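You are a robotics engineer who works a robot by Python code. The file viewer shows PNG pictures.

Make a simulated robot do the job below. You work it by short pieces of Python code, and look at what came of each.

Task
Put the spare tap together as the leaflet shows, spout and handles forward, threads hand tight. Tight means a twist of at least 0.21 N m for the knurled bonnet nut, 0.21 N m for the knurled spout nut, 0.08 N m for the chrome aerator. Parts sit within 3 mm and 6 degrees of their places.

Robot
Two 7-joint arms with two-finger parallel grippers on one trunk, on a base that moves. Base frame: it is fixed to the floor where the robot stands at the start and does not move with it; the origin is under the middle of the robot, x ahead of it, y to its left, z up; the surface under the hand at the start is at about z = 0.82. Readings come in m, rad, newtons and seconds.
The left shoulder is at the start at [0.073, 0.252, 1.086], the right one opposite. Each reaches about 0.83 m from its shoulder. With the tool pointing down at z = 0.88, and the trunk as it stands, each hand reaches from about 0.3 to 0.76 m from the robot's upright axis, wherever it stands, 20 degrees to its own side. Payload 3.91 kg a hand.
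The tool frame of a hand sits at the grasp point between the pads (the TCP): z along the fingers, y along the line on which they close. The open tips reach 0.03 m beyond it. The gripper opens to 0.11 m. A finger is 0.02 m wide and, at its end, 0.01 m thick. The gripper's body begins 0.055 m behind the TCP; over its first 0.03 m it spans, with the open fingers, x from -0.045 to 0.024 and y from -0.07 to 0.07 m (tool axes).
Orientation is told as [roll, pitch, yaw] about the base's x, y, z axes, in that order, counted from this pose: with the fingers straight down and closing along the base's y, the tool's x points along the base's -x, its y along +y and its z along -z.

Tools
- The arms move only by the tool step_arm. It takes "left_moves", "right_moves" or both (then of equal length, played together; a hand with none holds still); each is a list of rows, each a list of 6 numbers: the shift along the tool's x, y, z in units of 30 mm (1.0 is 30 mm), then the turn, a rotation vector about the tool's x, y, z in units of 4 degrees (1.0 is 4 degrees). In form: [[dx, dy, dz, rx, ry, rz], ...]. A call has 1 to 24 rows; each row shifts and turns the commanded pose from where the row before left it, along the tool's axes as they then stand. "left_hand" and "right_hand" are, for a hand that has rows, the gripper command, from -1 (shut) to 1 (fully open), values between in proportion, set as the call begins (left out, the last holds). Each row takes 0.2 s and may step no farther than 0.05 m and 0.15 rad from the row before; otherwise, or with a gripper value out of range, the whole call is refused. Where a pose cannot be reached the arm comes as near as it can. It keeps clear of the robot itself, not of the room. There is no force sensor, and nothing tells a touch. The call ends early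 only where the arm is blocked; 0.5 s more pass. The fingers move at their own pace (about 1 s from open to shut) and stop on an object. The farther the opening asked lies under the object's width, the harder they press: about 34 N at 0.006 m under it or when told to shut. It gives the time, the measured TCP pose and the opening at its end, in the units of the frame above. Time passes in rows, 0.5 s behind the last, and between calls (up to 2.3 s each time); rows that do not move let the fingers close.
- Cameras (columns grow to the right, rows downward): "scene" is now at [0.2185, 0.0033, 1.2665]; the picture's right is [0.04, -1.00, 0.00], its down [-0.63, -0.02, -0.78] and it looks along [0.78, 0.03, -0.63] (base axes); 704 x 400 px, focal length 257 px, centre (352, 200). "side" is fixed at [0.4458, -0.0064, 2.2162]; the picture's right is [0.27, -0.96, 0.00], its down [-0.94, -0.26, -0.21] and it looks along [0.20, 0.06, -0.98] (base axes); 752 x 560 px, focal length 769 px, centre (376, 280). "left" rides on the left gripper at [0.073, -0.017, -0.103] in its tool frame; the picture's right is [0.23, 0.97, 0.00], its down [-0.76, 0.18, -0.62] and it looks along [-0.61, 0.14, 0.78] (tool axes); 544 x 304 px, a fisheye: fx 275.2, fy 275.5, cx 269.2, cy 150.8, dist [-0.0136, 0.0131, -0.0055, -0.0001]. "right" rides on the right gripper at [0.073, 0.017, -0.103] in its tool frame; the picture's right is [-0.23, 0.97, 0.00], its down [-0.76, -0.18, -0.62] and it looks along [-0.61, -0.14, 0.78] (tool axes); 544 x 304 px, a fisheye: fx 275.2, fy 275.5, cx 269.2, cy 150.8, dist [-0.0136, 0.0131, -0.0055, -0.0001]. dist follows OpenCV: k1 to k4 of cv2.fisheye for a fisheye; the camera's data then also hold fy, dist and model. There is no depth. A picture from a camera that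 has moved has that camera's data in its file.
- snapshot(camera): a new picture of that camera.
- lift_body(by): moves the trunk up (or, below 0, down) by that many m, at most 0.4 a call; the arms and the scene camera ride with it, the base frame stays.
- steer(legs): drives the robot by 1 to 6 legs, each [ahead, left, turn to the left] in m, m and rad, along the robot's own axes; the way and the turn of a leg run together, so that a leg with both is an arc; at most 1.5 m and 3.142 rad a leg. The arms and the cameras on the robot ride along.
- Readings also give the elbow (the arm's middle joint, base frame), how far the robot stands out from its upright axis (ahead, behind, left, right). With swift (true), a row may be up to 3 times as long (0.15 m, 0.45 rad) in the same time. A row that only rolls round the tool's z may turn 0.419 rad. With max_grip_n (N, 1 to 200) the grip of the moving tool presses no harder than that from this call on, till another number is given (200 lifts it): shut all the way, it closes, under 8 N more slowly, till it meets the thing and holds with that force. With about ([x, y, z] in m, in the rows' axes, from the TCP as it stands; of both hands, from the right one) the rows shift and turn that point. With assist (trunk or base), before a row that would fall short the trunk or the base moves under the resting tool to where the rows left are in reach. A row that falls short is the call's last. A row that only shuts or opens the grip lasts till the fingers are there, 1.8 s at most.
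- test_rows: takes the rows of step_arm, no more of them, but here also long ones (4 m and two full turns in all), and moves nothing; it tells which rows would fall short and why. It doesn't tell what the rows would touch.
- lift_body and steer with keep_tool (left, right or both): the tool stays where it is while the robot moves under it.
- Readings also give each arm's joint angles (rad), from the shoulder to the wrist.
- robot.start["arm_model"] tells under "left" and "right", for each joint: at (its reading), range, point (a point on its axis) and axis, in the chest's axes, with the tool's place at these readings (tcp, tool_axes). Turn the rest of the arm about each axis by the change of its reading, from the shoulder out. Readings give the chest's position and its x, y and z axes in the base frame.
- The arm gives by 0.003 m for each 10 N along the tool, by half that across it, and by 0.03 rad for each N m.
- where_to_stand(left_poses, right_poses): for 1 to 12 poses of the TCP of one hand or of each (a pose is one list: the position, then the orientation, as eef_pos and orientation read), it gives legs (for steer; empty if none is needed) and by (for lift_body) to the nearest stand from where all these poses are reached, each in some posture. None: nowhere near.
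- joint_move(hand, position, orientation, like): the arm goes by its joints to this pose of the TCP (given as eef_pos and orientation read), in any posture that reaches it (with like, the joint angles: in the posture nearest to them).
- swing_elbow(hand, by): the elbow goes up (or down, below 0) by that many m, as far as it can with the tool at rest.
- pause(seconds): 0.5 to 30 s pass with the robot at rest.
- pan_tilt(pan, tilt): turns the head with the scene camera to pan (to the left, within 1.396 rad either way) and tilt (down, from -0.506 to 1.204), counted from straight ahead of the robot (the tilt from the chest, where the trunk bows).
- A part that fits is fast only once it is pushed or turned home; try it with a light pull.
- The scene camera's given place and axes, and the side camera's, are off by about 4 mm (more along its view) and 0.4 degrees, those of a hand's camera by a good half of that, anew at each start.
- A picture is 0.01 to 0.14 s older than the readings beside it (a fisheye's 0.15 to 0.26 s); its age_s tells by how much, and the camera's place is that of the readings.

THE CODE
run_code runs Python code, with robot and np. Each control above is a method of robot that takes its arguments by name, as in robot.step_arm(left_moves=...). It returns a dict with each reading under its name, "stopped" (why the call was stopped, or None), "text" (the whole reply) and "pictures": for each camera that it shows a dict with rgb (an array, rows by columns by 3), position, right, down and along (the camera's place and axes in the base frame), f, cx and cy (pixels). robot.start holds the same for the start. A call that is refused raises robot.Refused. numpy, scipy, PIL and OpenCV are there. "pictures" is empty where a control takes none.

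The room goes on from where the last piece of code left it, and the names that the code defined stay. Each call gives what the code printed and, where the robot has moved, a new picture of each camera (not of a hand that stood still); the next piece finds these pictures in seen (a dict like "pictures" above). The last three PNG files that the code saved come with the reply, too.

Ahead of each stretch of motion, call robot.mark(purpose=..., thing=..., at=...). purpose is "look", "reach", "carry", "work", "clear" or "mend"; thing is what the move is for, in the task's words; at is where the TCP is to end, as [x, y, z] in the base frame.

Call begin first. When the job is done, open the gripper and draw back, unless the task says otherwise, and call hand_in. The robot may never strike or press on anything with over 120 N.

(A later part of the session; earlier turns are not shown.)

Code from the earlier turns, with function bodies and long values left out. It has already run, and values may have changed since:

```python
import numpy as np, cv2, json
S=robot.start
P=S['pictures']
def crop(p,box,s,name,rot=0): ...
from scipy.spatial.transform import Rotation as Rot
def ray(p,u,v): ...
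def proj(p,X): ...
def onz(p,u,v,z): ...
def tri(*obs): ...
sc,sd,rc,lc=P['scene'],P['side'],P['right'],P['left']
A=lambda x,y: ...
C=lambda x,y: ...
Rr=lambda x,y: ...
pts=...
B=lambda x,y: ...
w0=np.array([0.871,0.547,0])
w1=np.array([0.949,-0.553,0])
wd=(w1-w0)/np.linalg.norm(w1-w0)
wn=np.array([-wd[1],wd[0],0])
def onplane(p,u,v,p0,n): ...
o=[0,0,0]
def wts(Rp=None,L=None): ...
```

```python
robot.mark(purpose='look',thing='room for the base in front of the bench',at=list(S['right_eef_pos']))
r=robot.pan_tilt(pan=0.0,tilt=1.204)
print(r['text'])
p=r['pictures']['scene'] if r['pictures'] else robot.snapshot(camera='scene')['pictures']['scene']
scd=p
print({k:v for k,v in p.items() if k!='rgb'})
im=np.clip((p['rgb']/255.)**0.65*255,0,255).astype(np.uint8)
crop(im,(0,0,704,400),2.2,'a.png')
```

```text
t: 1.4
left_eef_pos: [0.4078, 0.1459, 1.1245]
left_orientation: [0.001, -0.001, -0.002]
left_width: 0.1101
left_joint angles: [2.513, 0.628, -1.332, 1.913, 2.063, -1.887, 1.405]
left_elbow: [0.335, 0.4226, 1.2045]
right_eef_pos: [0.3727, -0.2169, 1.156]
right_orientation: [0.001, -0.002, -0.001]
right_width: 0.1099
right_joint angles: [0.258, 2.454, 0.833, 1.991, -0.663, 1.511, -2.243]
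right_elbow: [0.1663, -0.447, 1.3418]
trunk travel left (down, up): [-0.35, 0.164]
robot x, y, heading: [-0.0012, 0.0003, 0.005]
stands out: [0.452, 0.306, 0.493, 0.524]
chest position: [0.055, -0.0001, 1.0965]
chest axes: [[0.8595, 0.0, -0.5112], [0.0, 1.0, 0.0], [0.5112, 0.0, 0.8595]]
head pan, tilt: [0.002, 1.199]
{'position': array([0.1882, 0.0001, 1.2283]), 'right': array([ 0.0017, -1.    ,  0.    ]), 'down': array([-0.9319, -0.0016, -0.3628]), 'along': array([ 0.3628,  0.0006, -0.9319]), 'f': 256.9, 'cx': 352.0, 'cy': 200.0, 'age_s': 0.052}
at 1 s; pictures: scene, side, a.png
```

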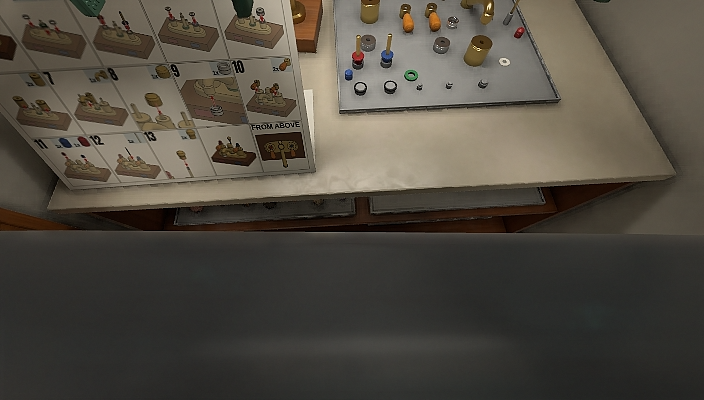

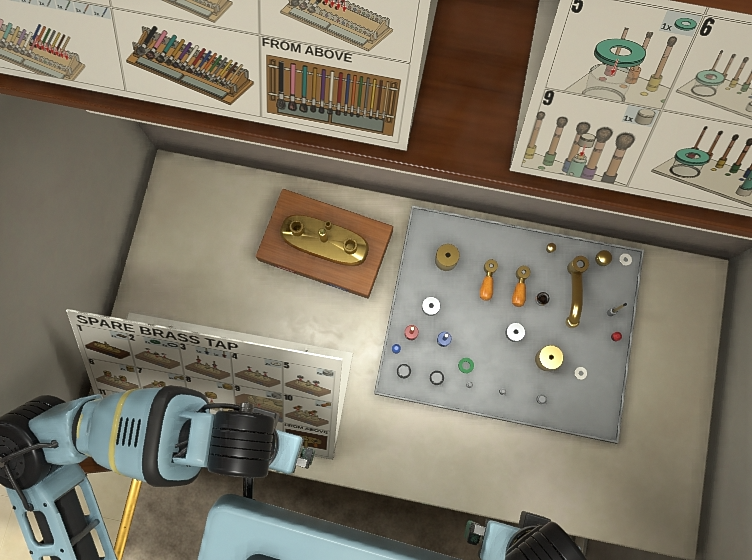

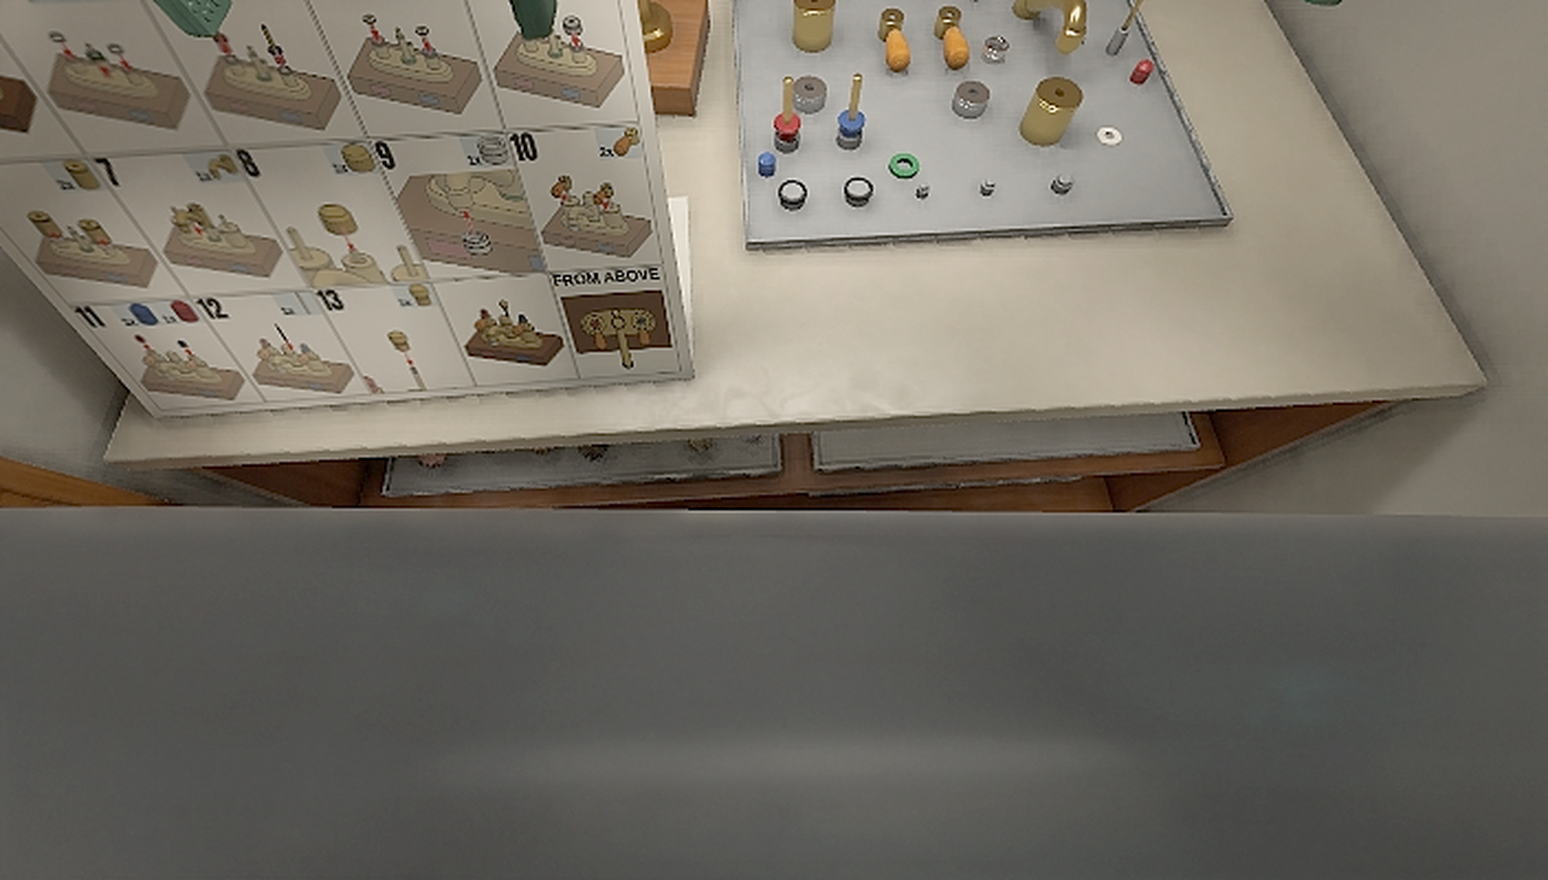

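```python
from scipy.optimize import least_squares
AM=S['arm_model']
R0=np.diag([-1.,1,-1])
def Rof(o): return Rot.from_euler('xyz',o).as_matrix()@R0
def oof(R): return Rot.from_matrix(R@R0.T).as_euler('xyz')
def rv(v): return Rot.from_rotvec(v).as_matrix()
def Rz(a): return rv([0,0,a])
def fkc(h,q):
    m=AM[h];R=np.eye(3);t=np.zeros(3);pts=[];axs=[]
    for i in range(7):
        p=np.array(m['point'][i]);a=np.array(m['axis'][i]);a=a/np.linalg.norm(a)
        pts.append(R@p+t);axs.append(R@a)
        Ri=rv(a*(q[i]-m['at'][i]));t=R@(p-Ri@p)+t;R=R@Ri
    return R@np.array(m['tcp'])+t,R@np.array(m['tool_axes']).T,np.array(pts),np.array(axs)
CA0=np.array(S['chest axes']).T;CP0=np.array(S['chest position'])
def chest(x,y,th,dz=0): return Rz(th)@CP0+[x,y,dz],Rz(th)@CA0
def fk(h,q,ch):
    p,R,pts,ax=fkc(h,q);cp,ca=ch
    return ca@p+cp,ca@R,pts@ca.T+cp,ax@ca.T
for h in ('left','right'):
    p,R,pts,ax=fk(h,S[h+'_joint angles'],(CP0,CA0));print(h,p,oof(R));print(pts)
for h in ('left','right'):
    p,R,pts,ax=fk(h,[0,0,0,0,0,0,0],(CP0,CA0));print(h,'zero',p,oof(R));print(pts)
```

```text
left [0.406  0.1447 1.1245] [ 0.0013  0.0001 -0.0002]
[[0.0722 0.1819 1.0863]
 [0.0722 0.2519 1.0863]
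 [0.1464 0.3105 1.1182]
 [0.3326 0.4239 1.2058]
 [0.3733 0.3404 1.2497]
 [0.406  0.1444 1.3145]
 [0.406  0.1445 1.2595]]
right [ 0.3725 -0.2167  1.1568] [-0.0004 -0.0005 -0.0001]
[[ 0.0722 -0.1821  1.0863]
 [ 0.0722 -0.2521  1.0863]
 [ 0.0934 -0.3155  1.1605]
 [ 0.1662 -0.4461  1.3415]
 [ 0.2426 -0.3798  1.3592]
 [ 0.3725 -0.2166  1.3468]
 [ 0.3725 -0.2167  1.2918]]
left zero [-0.3521  0.2519  0.3728] [0.0002 0.5366 0.0001]
[[ 0.0722  0.1819  1.0863]
 [ 0.0722  0.2519  1.0863]
 [ 0.0212  0.2519  1.0005]
 [-0.0722  0.2519  0.7849]
 [-0.1482  0.2519  0.7157]
 [-0.255   0.2519  0.5361]
 [-0.2831  0.2519  0.4888]]
right zero [-0.352  -0.252   0.3729] [ 0.0001  0.5364 -0.    ]
[[ 0.0722 -0.1821  1.0863]
 [ 0.0722 -0.2521  1.0863]
 [ 0.0211 -0.2521  1.0005]
 [-0.0721 -0.2521  0.7849]
 [-0.1481 -0.252   0.7158]
 [-0.255  -0.252   0.5362]
 [-0.283  -0.252   0.4889]]
at 1 s; pictures: none, as the robot has not moved
```

```python
RNG=np.array(AM['right']['range'])
def ik(h,p,R,ch,q0,elb=None,wq=0.002):
    def f(q):
        pp,RR,pts,_=fk(h,q,ch)
        r=list(pp-p)+list(0.2*Rot.from_matrix(RR@R.T).as_rotvec())+list(wq*(q-q0))
        if elb is not None: r+=list(0.01*(pts[3]-elb))
        return r
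    s=least_squares(f,np.clip(q0,RNG[:,0]+1e-3,RNG[:,1]-1e-3),bounds=(RNG[:,0],RNG[:,1]))
    pp,RR,pts,_=fk(h,s.x,ch)
    return s.x,np.linalg.norm(pp-p),pts
LTR=np.array([0.553,0.076,1.083]);LTL=np.array([0.515,0.495,1.083]);LBR=np.array([0.405,0.064,0.818]);LBL=LBR+LTL-LTR
LP=np.array([LTR+a*(LTL-LTR)+b*(LBR-LTR) for a in np.linspace(0,1,43) for b in np.linspace(0,1,31)])
def segd(Pn,a,b):
    t=np.clip((Pn-a)@(b-a)/((b-a)@(b-a)),0,1);return np.linalg.norm(Pn-(a+t[:,None]*(b-a)),axis=1).min()
def leafclear(pts): return np.array([segd(LP,pts[1],pts[3]),segd(LP,pts[3],pts[5]),segd(LP,pts[5],pts[6])])
T={'blk1':([.585,-.017,.855],[0,0,0]),'green':([.626,-.124,.85],[0,0,0]),'hot':([.779,.234,.9],[0,0,0]),'cold':([.771,.131,.9],[0,0,0]),'hotup':([.779,.234,1.0],[0,0,0]),
'wash2':([.887,-.364,.85],[0,-.35,0]),'knob':([.87,-.222,.85],[0,-.35,0]),'redcap':([.749,-.374,.85],[0,0,0]),'aer':([.66,.19,.88],[0.8,0,0])}
for st in [(0.075,-0.05,1.047),(0.075,-0.075,1.047)]:
  ch=chest(*st);print(st,fk('right',S['right_joint angles'],ch)[2][1])
  for q0 in (np.array(S['right_joint angles']),np.array([2.2,1.0,1.0,1.3,-1.5,1.5,-1.0])):
    for k,(p,o_) in T.items():
        q,e,pts=ik('right',np.array(p),Rof(o_),ch,q0,elb=np.array([0.5,-0.25,1.4]))
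        print(' ',k,q.round(2),round(e,4),pts[3].round(3),leafclear(pts).round(3))
    print()
im=np.clip((seen['side']['rgb']/255.)**0.6*255,0,255).astype(np.uint8)
crop(im,(0,380,752,560),2,'a.png')
```

```text
(0.075, -0.05, 1.047) [ 0.3294 -0.1136  1.0863]
  blk1 [ 0.39  2.35 -0.54  2.44 -1.43  0.56 -1.46] 0.0001 [ 0.573 -0.187  1.302] [0.267 0.103 0.103]
  green [-1.09  0.97  1.43  2.36 -1.68  1.41 -1.9 ] 0.0 [ 0.5   -0.401  1.092] [0.27  0.217 0.217]
  hot [-0.48  2.45  0.41  1.16 -0.8   1.13 -2.06] 0.0001 [ 0.625 -0.009  1.202] [0.143 0.145 0.239]
  cold [-0.15  2.26  0.15  1.52 -0.92  1.03 -2.03] 0.0 [ 0.629 -0.102  1.234] [0.209 0.177 0.222]
  hotup [-0.32  2.48  0.42  1.1  -0.77  1.33 -2.09] 0.0001 [ 0.61  -0.019  1.241] [0.169 0.179 0.245]
  wash2 [-1.15  1.05  1.4   1.24 -1.49  0.99 -2.94] 0.0 [ 0.522 -0.386  1.098] [0.27  0.459 0.519]
  knob [ 0.55  2.15 -1.13  1.59 -0.81  0.37 -2.75] 0.0 [ 0.588 -0.251  1.246] [0.27  0.347 0.394]
  redcap [ 1.44  2.28 -1.71  1.57 -1.06  0.96 -3.  ] 0.0001 [ 0.487 -0.384  1.203] [0.27  0.461 0.493]
  aer [ 0.56  1.46 -0.19  2.07 -1.75  0.69 -1.57] 0.0002 [ 0.63  -0.252  1.043] [0.254 0.13  0.13 ]

  blk1 [-0.13  1.15  0.7   2.44 -1.8   1.81 -1.52] 0.0001 [ 0.571 -0.318  0.979] [0.267 0.103 0.103]
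  green [-0.46  0.85  1.13  2.36 -1.83  1.84 -1.98] 0.0001 [ 0.481 -0.386  0.966] [0.27  0.217 0.217]
  hot [ 1.75  0.86 -0.89  1.16 -1.95  1.83 -1.93] 0.0 [ 0.648 -0.037  1.022] [0.136 0.143 0.239]
  cold [ 1.5   1.17 -0.74  1.52 -1.81  1.82 -1.87] 0.0 [ 0.655 -0.147  1.021] [0.207 0.182 0.222]
  hotup [ 1.96  0.83 -0.91  1.1  -1.94  2.01 -1.95] 0.0 [ 0.649 -0.019  1.07 ] [0.119 0.129 0.245]
  wash2 [-0.51  0.98  1.36  1.24 -1.97  1.35 -3.  ] 0.0001 [ 0.515 -0.378  1.   ] [0.27  0.45  0.519]
  knob [-0.26  0.99  1.14  1.59 -2.14  1.51 -2.62] 0.0 [ 0.532 -0.351  0.967] [0.27  0.384 0.394]
  redcap [-0.6   0.76  1.47  1.57 -1.89  1.76 -2.92] 0.0 [ 0.447 -0.411  0.991] [0.27  0.472 0.493]
  aer [ 0.79  1.51 -0.45  2.07 -1.73  0.62 -1.55] 0.0 [ 0.634 -0.25   1.062] [0.254 0.13  0.13 ]

(0.075, -0.075, 1.047) [ 0.3294 -0.1386  1.0863]
  blk1 [ 0.3   2.35 -0.41  2.41 -1.4   0.58 -1.42] 0.0001 [ 0.581 -0.192  1.299] [0.28  0.103 0.103]
  green [-1.    1.05  1.38  2.36 -1.7   1.47 -1.82] 0.0 [ 0.521 -0.412  1.076] [0.288 0.217 0.217]
  hot [-0.55  2.51  0.45  1.05 -0.76  1.16 -2.08] 0.0001 [ 0.619 -0.009  1.192] [0.142 0.137 0.239]
  cold [-0.23  2.31  0.2   1.46 -0.88  1.03 -2.03] 0.0 [ 0.628 -0.103  1.231] [0.217 0.177 0.222]
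  hotup [-0.4   2.53  0.46  0.98 -0.74  1.37 -2.11] 0.0001 [ 0.605 -0.018  1.231] [0.168 0.17  0.245]
  wash2 [-1.15  1.06  1.41  1.31 -1.54  0.99 -2.85] 0.0 [ 0.525 -0.41   1.098] [0.288 0.476 0.519]
  knob [ 0.47  2.17 -1.05  1.61 -0.84  0.36 -2.66] 0.0 [ 0.594 -0.261  1.25 ] [0.288 0.353 0.394]
  redcap [ 1.24  2.26 -1.64  1.63 -0.93  0.85 -3.  ] 0.0001 [ 0.506 -0.384  1.23 ] [0.288 0.463 0.493]
  aer [-0.08  1.92  0.19  2.03 -1.66  0.25 -1.38] 0.0001 [ 0.645 -0.214  1.166] [0.264 0.129 0.13 ]

  blk1 [-0.01  1.25  0.54  2.41 -1.78  1.76 -1.45] 0.0001 [ 0.594 -0.321  0.995] [0.284 0.103 0.103]
  green [-0.37  0.91  1.04  2.36 -1.84  1.85 -1.9 ] 0.0001 [ 0.503 -0.396  0.962] [0.288 0.217 0.217]
  hot [ 1.78  0.78 -0.89  1.05 -2.    1.83 -1.96] 0.0 [ 0.64  -0.034  1.024] [0.137 0.136 0.239]
  cold [ 1.57  1.1  -0.78  1.46 -1.85  1.83 -1.87] 0.0 [ 0.656 -0.146  1.018] [0.217 0.182 0.222]
  hotup [ 1.98  0.74 -0.87  0.98 -2.02  2.01 -1.99] 0.0 [ 0.639 -0.015  1.072] [0.117 0.12  0.245]
  wash2 [-0.27  0.95  1.33  1.31 -2.14  1.48 -2.99] 0.0 [ 0.521 -0.384  0.965] [0.288 0.456 0.519]
  knob [-0.21  1.02  1.08  1.61 -2.16  1.52 -2.56] 0.0 [ 0.54  -0.368  0.966] [0.288 0.389 0.394]
  redcap [-0.56  0.77  1.44  1.63 -1.9   1.79 -2.86] 0.0 [ 0.451 -0.432  0.982] [0.288 0.482 0.493]
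  aer [ 0.95  1.39 -0.54  2.03 -1.8   0.74 -1.54] 0.0 [ 0.637 -0.254  1.027] [0.268 0.13  0.13 ]
at 1 s; pictures: a.png
```

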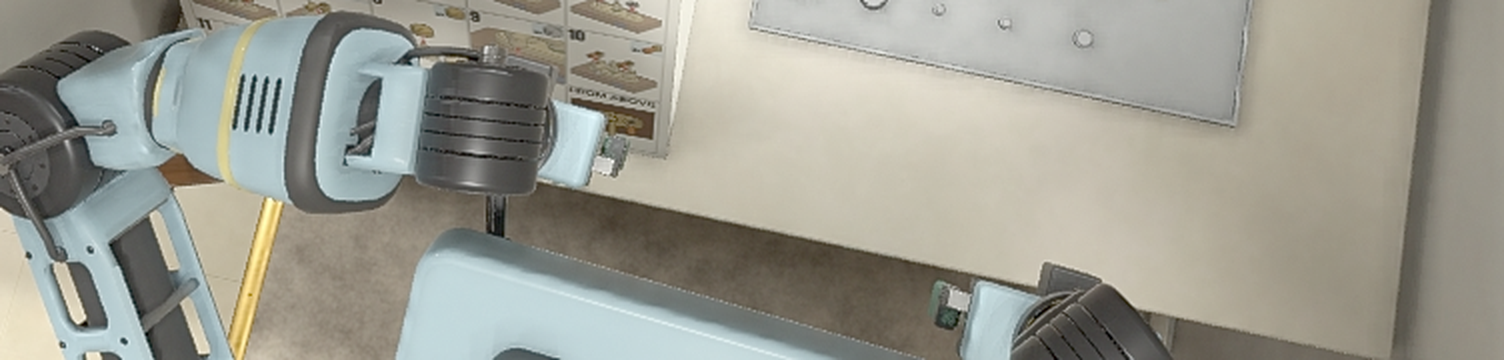

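```python
def bearing(p,u,v):
    o,d=ray(p,u,v);return o[:2],d[:2]/np.linalg.norm(d[:2])
def tri2(*obs):
    A_=np.zeros((2,2));b=np.zeros(2)
    for ob in obs:
        o,d=bearing(*ob);M=np.eye(2)-np.outer(d,d);A_+=M;b+=M@o
    return np.linalg.solve(A_,b)
g=lambda p:np.clip((p['rgb']/255.)**0.6*255,0,255).astype(np.uint8)
crop(g(lc),(330,0,544,140),6,'a.png')
crop(g(scd),(0,150,200,250),6,'b.png')
crop(g(sd),(40,400,180,560),6,'c.png')
print(bearing(scd,0,207),bearing(scd,75,229),bearing(lc,400,2),bearing(lc,540,62))
print(tri2((scd,0,207),(scd,75,229),(lc,540,62)))
```

```text
(array([0.1882, 0.0001]), array([0.2375, 0.9714])) (array([0.1882, 0.0001]), array([0.2307, 0.973 ])) (array([0.3345, 0.1286]), array([-0.0532,  0.9986])) (array([0.3345, 0.1286]), array([-0.1034,  0.9946]))
[0.2997 0.463 ]
at 1 s; pictures: a.png, b.png, c.png
```

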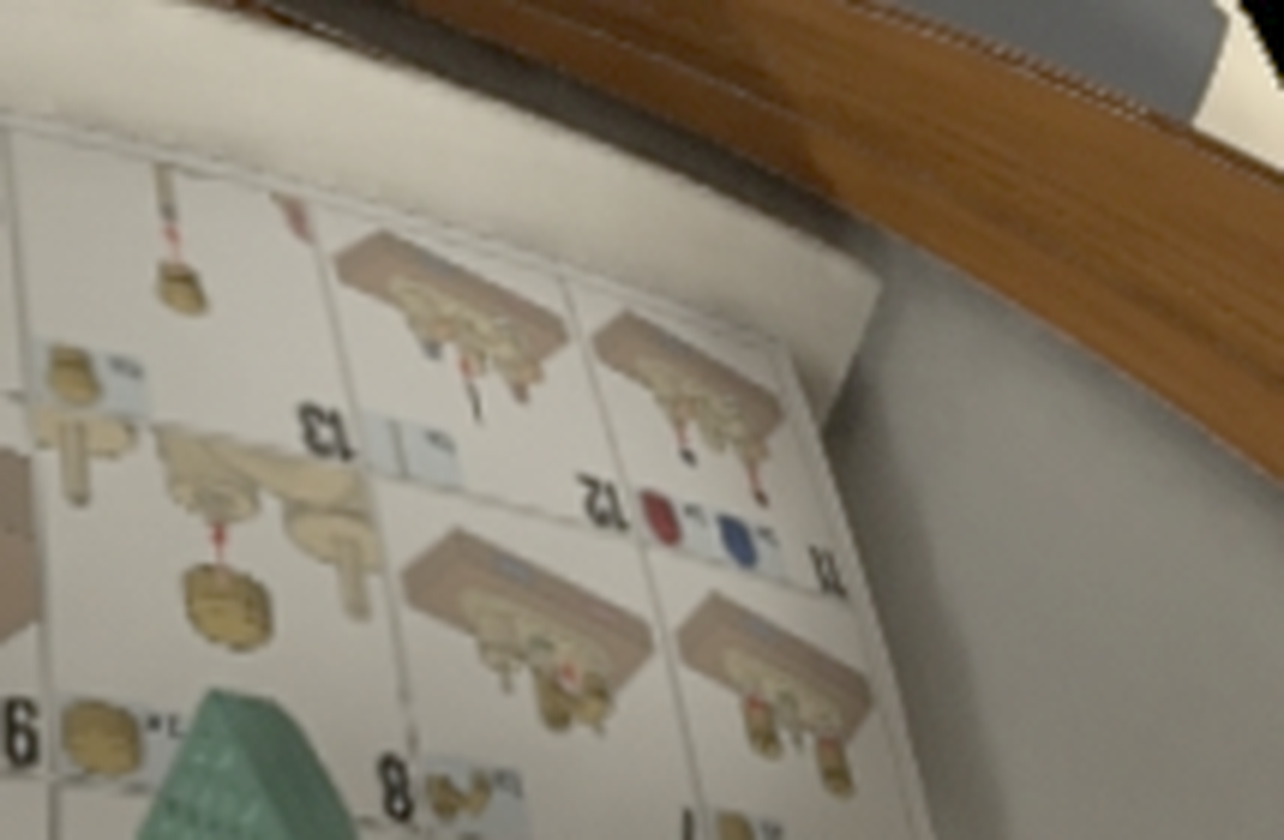

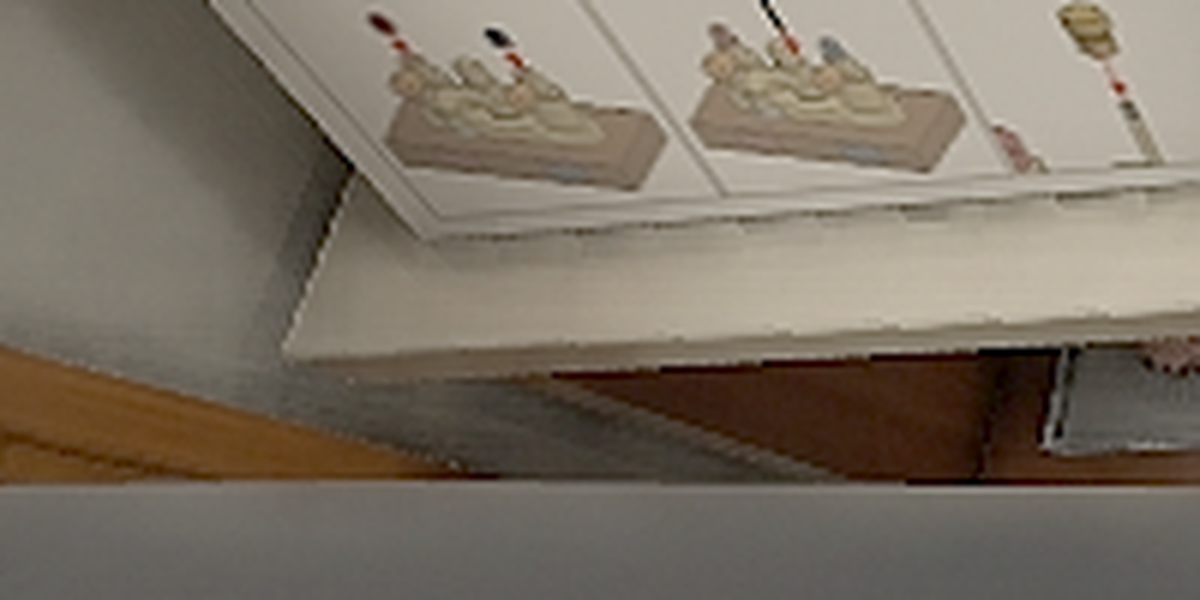

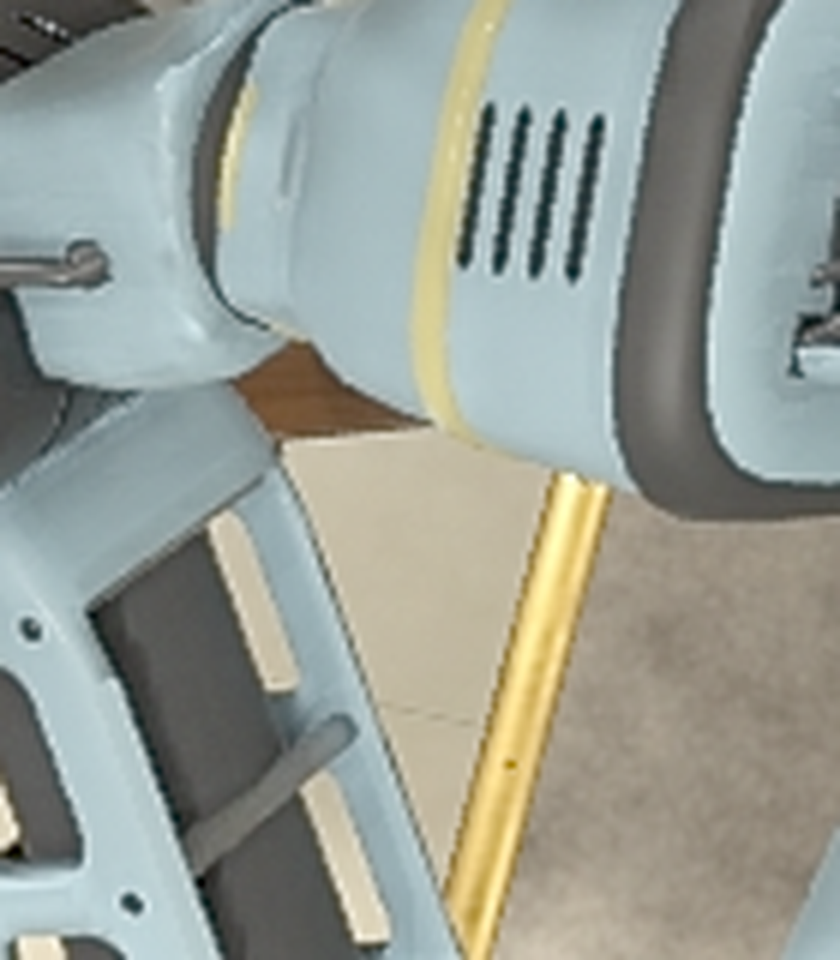

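```python
print(bearing(lc,330+1100/6,350/6),bearing(lc,330+1280/6,480/6),bearing(lc,330+850/6,215/6))
print('far',tri2((scd,0,207.5),(lc,330+1100/6,355/6)))
print('near',tri2((sd,98,472),(lc,330+1100/6,90/6)), bearing(sd,98,472),bearing(lc,330+1100/6,90/6))
print(onz(sd,137,480,0),onz(sd,118,558,0))
```

```text
(array([0.3345, 0.1286]), array([-0.0552,  0.9985])) (array([0.3345, 0.1286]), array([-0.0515,  0.9987])) (array([0.3345, 0.1286]), array([-0.0471,  0.9989]))
far [0.3142 0.5183]
near [0.2389 0.54  ] (array([ 0.4458, -0.0064]), array([-0.3541,  0.9352])) (array([0.3345, 0.1286]), array([-0.2262,  0.9741]))
[0.1776 0.6118 0.    ] [-0.0318  0.5941  0.    ]
at 1 s; pictures: none, as the robot has not moved
```

```python
def arc(dx,dy,th):
    if abs(th)<1e-6: return [dx,dy,0]
    V=np.array([[np.sin(th),-(1-np.cos(th))],[1-np.cos(th),np.sin(th)]])/th
    a=np.linalg.solve(V,[dx,dy]);return [float(a[0]),float(a[1]),th]
legs=[arc(0.075,-0.11,0.31),[0,0,0.945]]
print(legs)
robot.mark(purpose='reach',thing='stand for the parts tray and the tap',at=[0.395,0.178,1.156])
r=robot.steer(legs=legs)
print(r['text'])
if not r['stopped']:
    r=robot.pan_tilt(pan=-1.1,tilt=0.6)
    print(r['stopped'],r['head pan, tilt'])
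```

```text
[[0.05734841079250719, -0.1207426691623439, 0.31], [0, 0, 0.945]]
t: 5.4
left_eef_pos: [0.0669, 0.3226, 1.1245]
left_orientation: [0.0, -0.002, 1.245]
left_width: 0.1101
left_joint angles: [2.513, 0.63, -1.332, 1.913, 2.063, -1.885, 1.405]
left_elbow: [-0.22, 0.3423, 1.2053]
right_eef_pos: [0.3986, 0.1759, 1.1558]
right_orientation: [-0.002, 0.001, 1.245]
right_width: 0.1099
right_joint angles: [0.258, 2.454, 0.833, 1.99, -0.663, 1.511, -2.243]
right_elbow: [0.5501, -0.0953, 1.3408]
trunk travel left (down, up): [-0.35, 0.164]
robot x, y, heading: [0.0785, -0.1116, 1.24]
stands out: [0.452, 0.306, 0.493, 0.523]
chest position: [0.0916, -0.0572, 1.0961]
chest axes: [[0.2752, 0.8142, -0.5112], [-0.9474, 0.3201, -0.0001], [0.1635, 0.4843, 0.8595]]
head pan, tilt: [0.002, 1.199]
None [-1.1, 0.6]
at 7 s; pictures: scene, right, left, side
```

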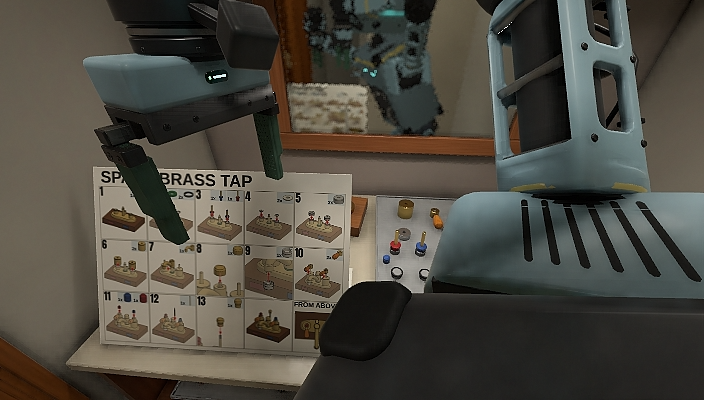

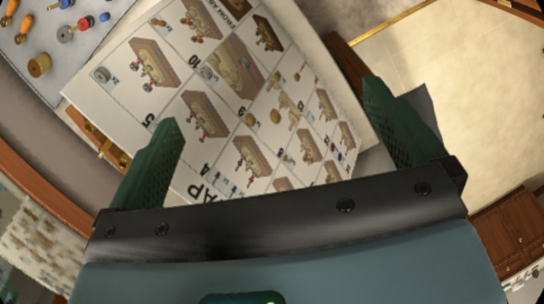

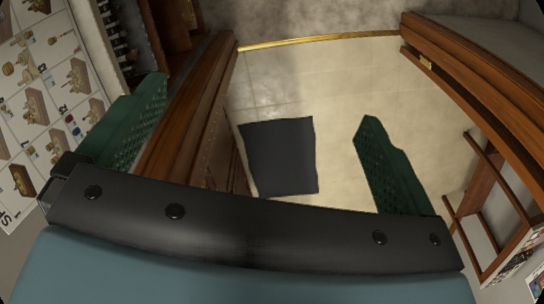

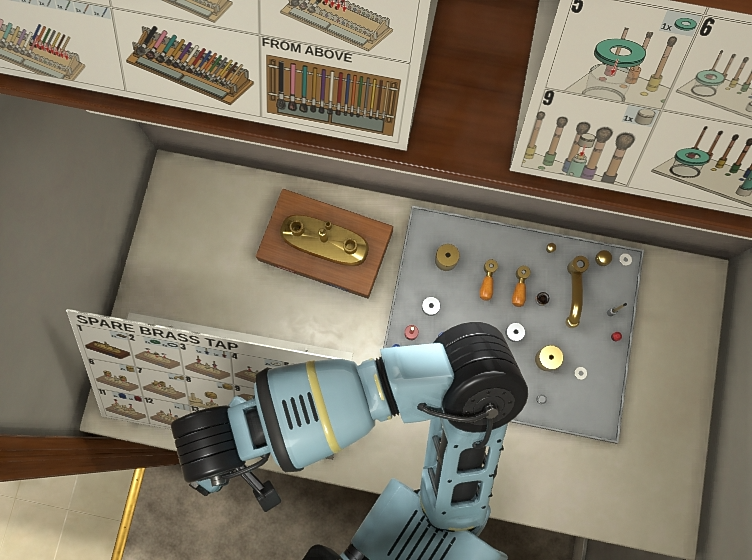

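```python
V1={k:v for k,v in seen.items()}
crop(seen['scene'],(90,160,360,300),6,'a.png')
crop(seen['right'],(40,0,380,220),4.5,'b.png',150)
crop(sd,(60,300,350,420),5.5,'c.png')
cur=r
ch=(np.array(r['chest position']),np.array(r['chest axes']).T)
p,R,pts,ax=fk('right',r['right_joint angles'],ch);print(p,oof(R),pts)
```

```text
[0.3987 0.1741 1.1564] [-0.0004 -0.0005  1.2441] [[ 0.2696 -0.0993  1.0859]
 [ 0.3359 -0.1218  1.0859]
 [ 0.4027 -0.122   1.1601]
 [ 0.5499 -0.095   1.3411]
 [ 0.5116 -0.0014  1.3588]
 [ 0.3987  0.1741  1.3464]
 [ 0.3987  0.174   1.2914]]
at 7 s; pictures: a.png, b.png, c.png
```

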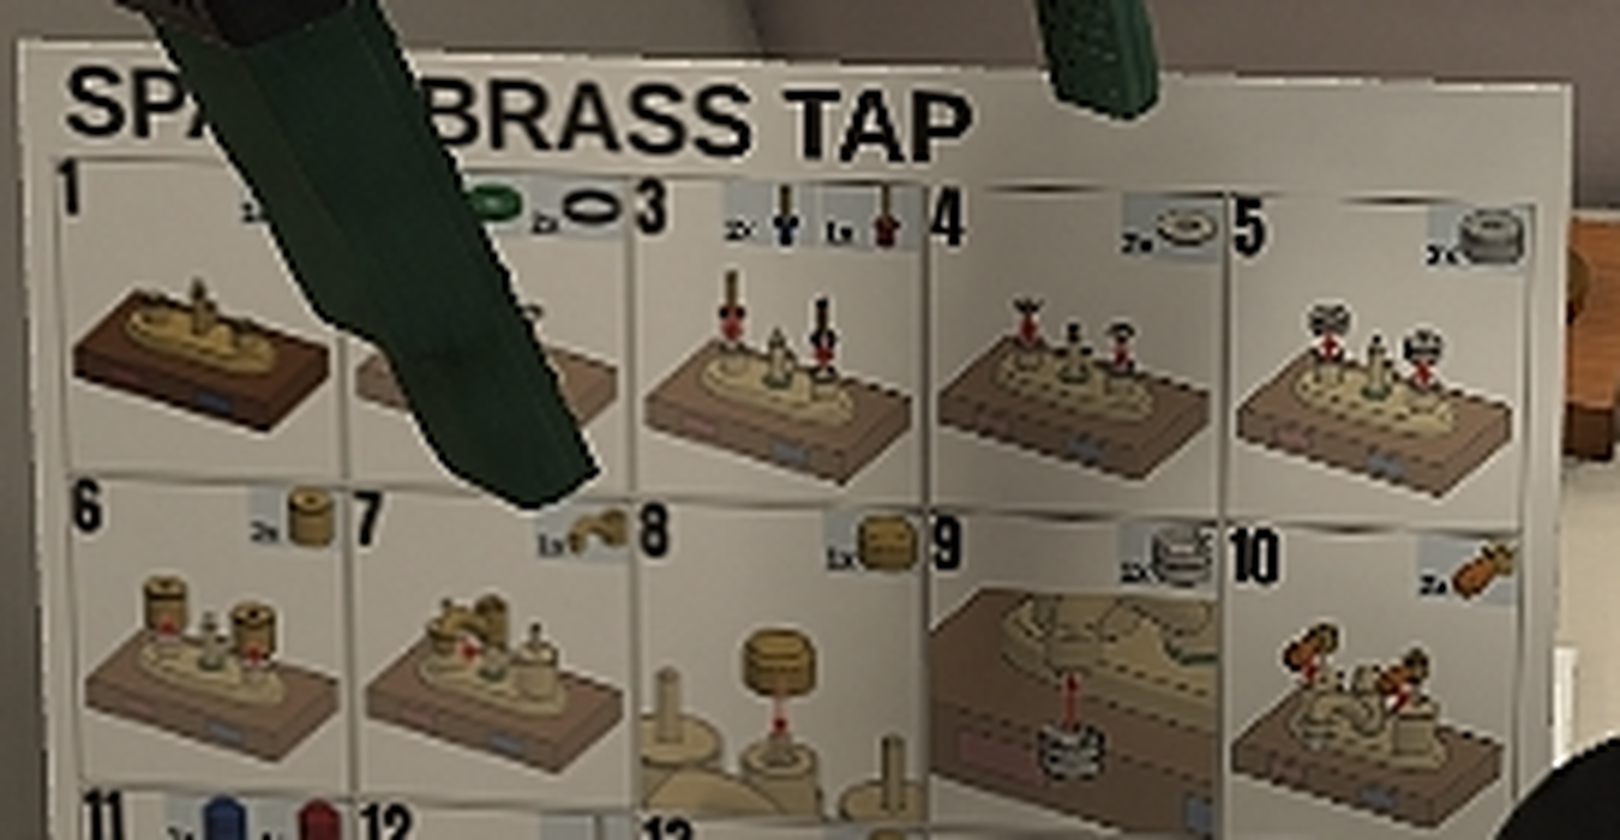

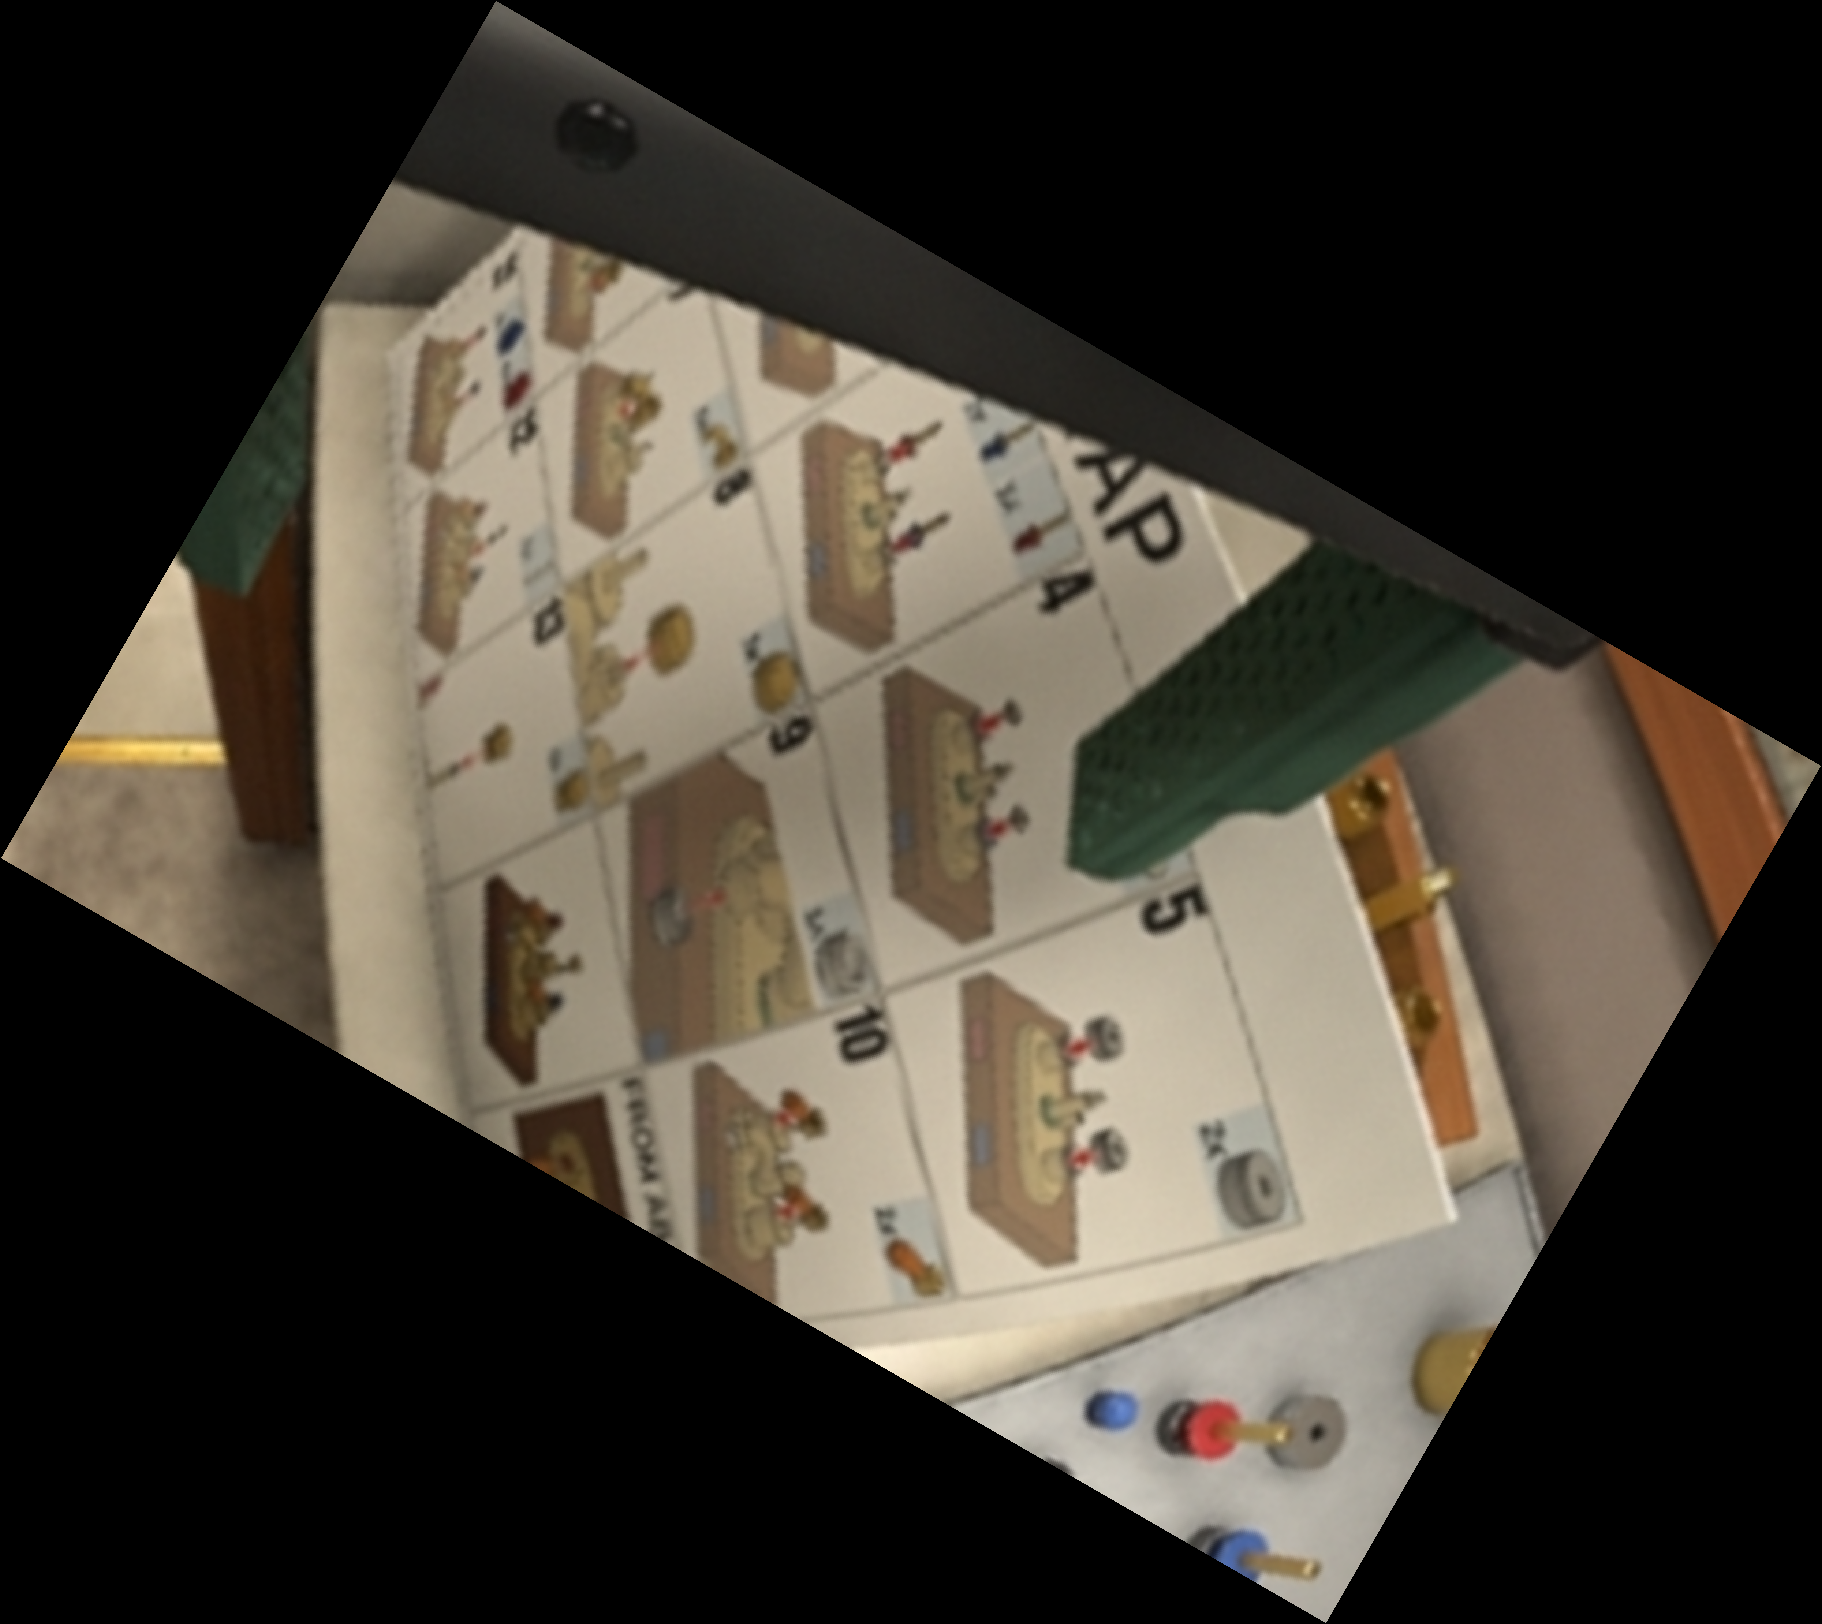

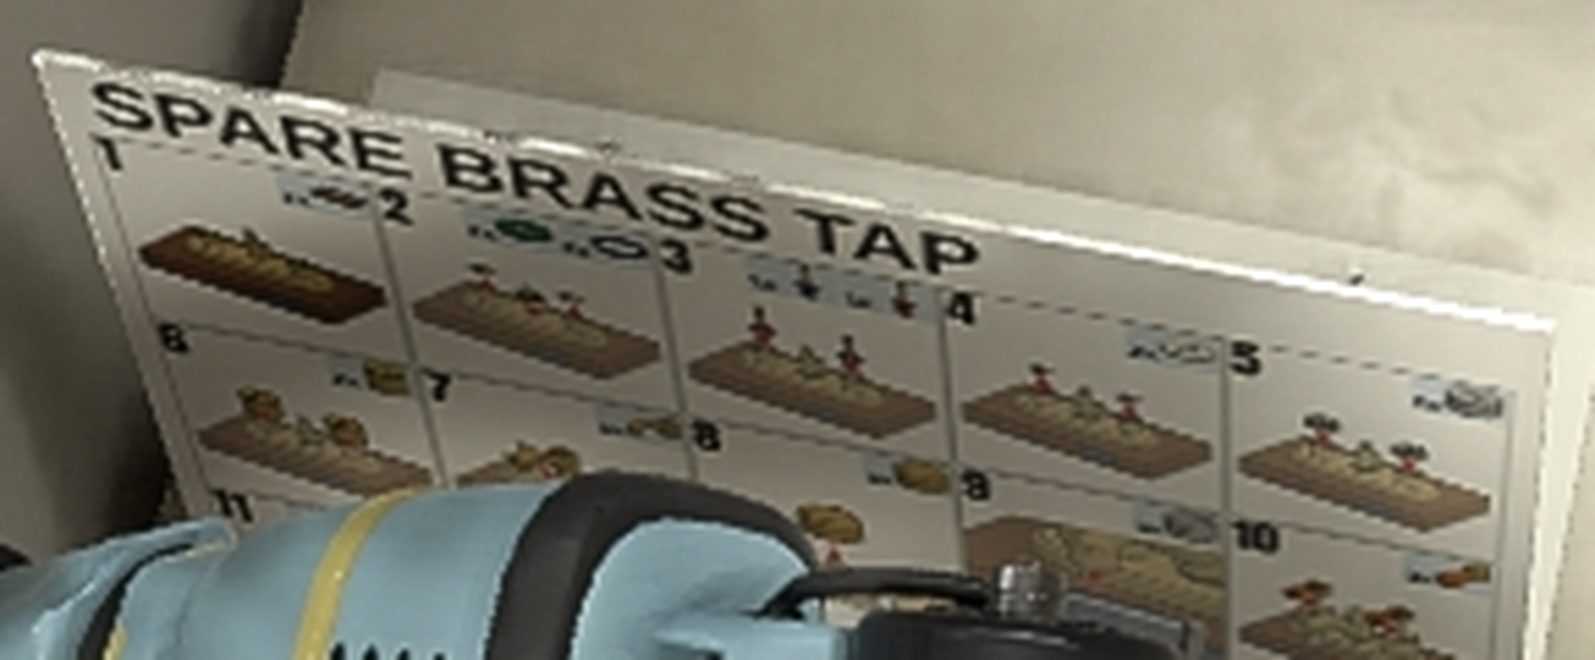

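```python
from scipy.interpolate import PchipInterpolator
from scipy.spatial.transform import Slerp
class G: pass
G.p=np.array(r['right_eef_pos']);G.R=Rof(r['right_orientation']);G.r=r;G.obs=[]
def gcmd(w): return float(np.clip(2*w/0.11-1,-1,1))
def mkposes(wps,v=0.04,w=0.13,ease=True,p0=None,R0_=None,vend=None):
    ps=[G.p if p0 is None else p0];Rs=[G.R if R0_ is None else R0_]
    for p,R in wps:
        ps.append(np.array(p,float));Rs.append(Rs[-1] if R is None else (np.array(R) if np.ndim(R)==2 else Rof(R)))
    s=[0]
    for i in range(1,len(ps)):
        a=np.linalg.norm(Rot.from_matrix(Rs[i-1].T@Rs[i]).as_rotvec())
        s.append(s[-1]+max(np.linalg.norm(ps[i]-ps[i-1])/v,a/w,1e-3))
    s=np.array(s);pc=PchipInterpolator(s,np.array(ps));sl=Slerp(s,Rot.from_matrix(Rs))
    n=max(1,int(np.ceil(s[-1]+(1.6 if ease and s[-1]>1.5 else 0))))
    while True:
        wt=np.ones(n)
        if ease and n>=3:
            wt[0]=0.5;wt[-1]=0.35
            if n>=5: wt[-2]=0.75;wt[1]=0.9
        t=np.minimum(np.cumsum(wt)/wt.sum()*s[-1],s[-1])
        out=[(pc(x),sl(x).as_matrix()) for x in t]
        pp=[(ps[0],Rs[0])]+out
        ok=all(np.linalg.norm(b[0]-a[0])<0.049 and np.linalg.norm(Rot.from_matrix(a[1].T@b[1]).as_rotvec())<max(0.148,w) for a,b in zip(pp,pp[1:]))
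        if ok: return out
        n+=1
def torows(poses,p0=None,R0_=None):
    p=G.p if p0 is None else p0;R=G.R if R0_ is None else R0_;rows=[]
    for q,Q in poses:
        rows.append([float(x) for x in list(R.T@(q-p)/0.03)+list(Rot.from_matrix(R.T@Q).as_rotvec()/np.radians(4))]);p,R=q,Q
    return rows
def status(r=None):
    r=r or G.r
    p=np.array(r['right_eef_pos']);R=Rof(r['right_orientation'])
    print('t',r['t'],'pos',p,'ori',r['right_orientation'],'w',r['right_width'],'| err mm',((p-G.p)*1000).round(1),'mrad',(Rot.from_matrix(R@G.R.T).as_rotvec()*1000).round(0),'\n   q',r['right_joint angles'],'elb',r['right_elbow'],'chest',r['chest position'],'STOP '+str(r['stopped']) if r['stopped'] else '')
def play(poses,w=None,grip=None,quiet=False,**kw):
    for i in range(0,len(poses),24):
        part=poses[i:i+24];a=dict(right_moves=torows(part),**kw)
        if w is not None: a['right_hand']=gcmd(w)
        if grip is not None: a['max_grip_n']=grip
        r=robot.step_arm(**a);G.r=r;G.p,G.R=np.array(part[-1][0]),part[-1][1]
        if r['stopped'] or 'short' in r['text']:
            print(r['text']);status();G.p=np.array(r['right_eef_pos']);G.R=Rof(r['right_orientation']);raise RuntimeError('stopped')
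    if not quiet: status()
    return r
def go(wps,w=None,grip=None,v=0.04,wr=0.13,**kw): return play(mkposes(wps,v,wr),w,grip,**kw)
def test(poses):
    for i in range(0,len(poses),24):
        pass
    step=max(1,int(np.ceil(len(poses)/24)));pp=poses[::-1][::step][::-1]
    print(robot.test_rows(right_moves=torows(pp))['text'])
def look(name=None):
    r=robot.snapshot(camera='right');p=dict(r['pictures']['right'])
    p['tcp']=np.array(G.r['right_eef_pos']);p['R']=Rof(G.r['right_orientation']);p['w']=G.r['right_width'];p['name']=name
    p['cp']=G.p.copy();p['cR']=G.R.copy()
    G.obs.append(p);print('obs',len(G.obs)-1,name);return p
def mark(purpose,thing,at): robot.mark(purpose=purpose,thing=thing,at=[round(float(x),4) for x in at])
ps=mkposes([([0.53,0.06,1.155],[0,0,0.7]),([0.60,-0.06,1.11],[0,0,0.25]),([0.62,-0.12,0.98],[0,0,0])])
print(len(ps));test(ps)
```

```text
14
every row is in reach
at 7 s; pictures: scene, side
```

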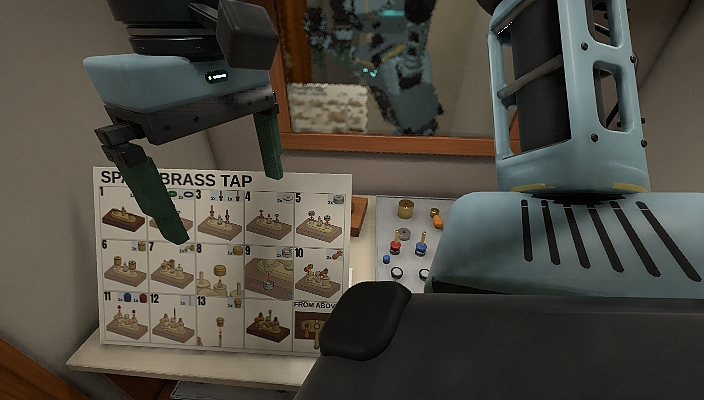

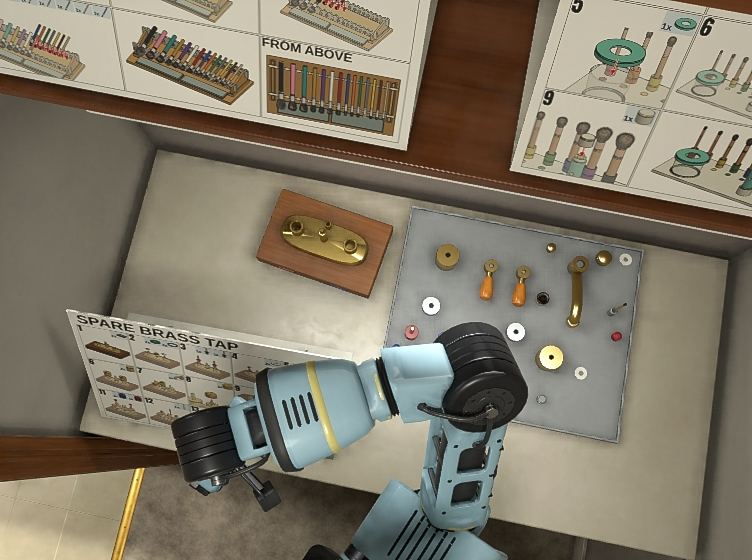

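```python
p=look('start after turn')
mark('reach','green O-ring',[0.626,-0.124,0.85])
play(ps,w=0.046)
p=look('above green')
def show(p,name='a.png',s=3,box=(0,0,544,304),gam=0.8,rot=180):
    im=np.clip((p['rgb']/255.)**gam*255,0,255).astype(np.uint8);crop(im,box,s,name,rot)
show(p,box=(0,0,544,230))
```

```text
obs 0 start after turn
t 10.5 pos [ 0.6193 -0.1211  0.9808] ori [0.001, 0.002, 0.004] w 0.0459 | err mm [-0.7 -1.1  0.8] mrad [1. 2. 4.] 
   q [1.831, 2.403, -1.161, 2.375, -1.269, 1.576, -1.887] elb [0.4968, -0.4031, 1.1597] chest [0.0926, -0.0565, 1.0976] 
obs 1 above green
at 10 s; pictures: scene, right, side, a.png
```

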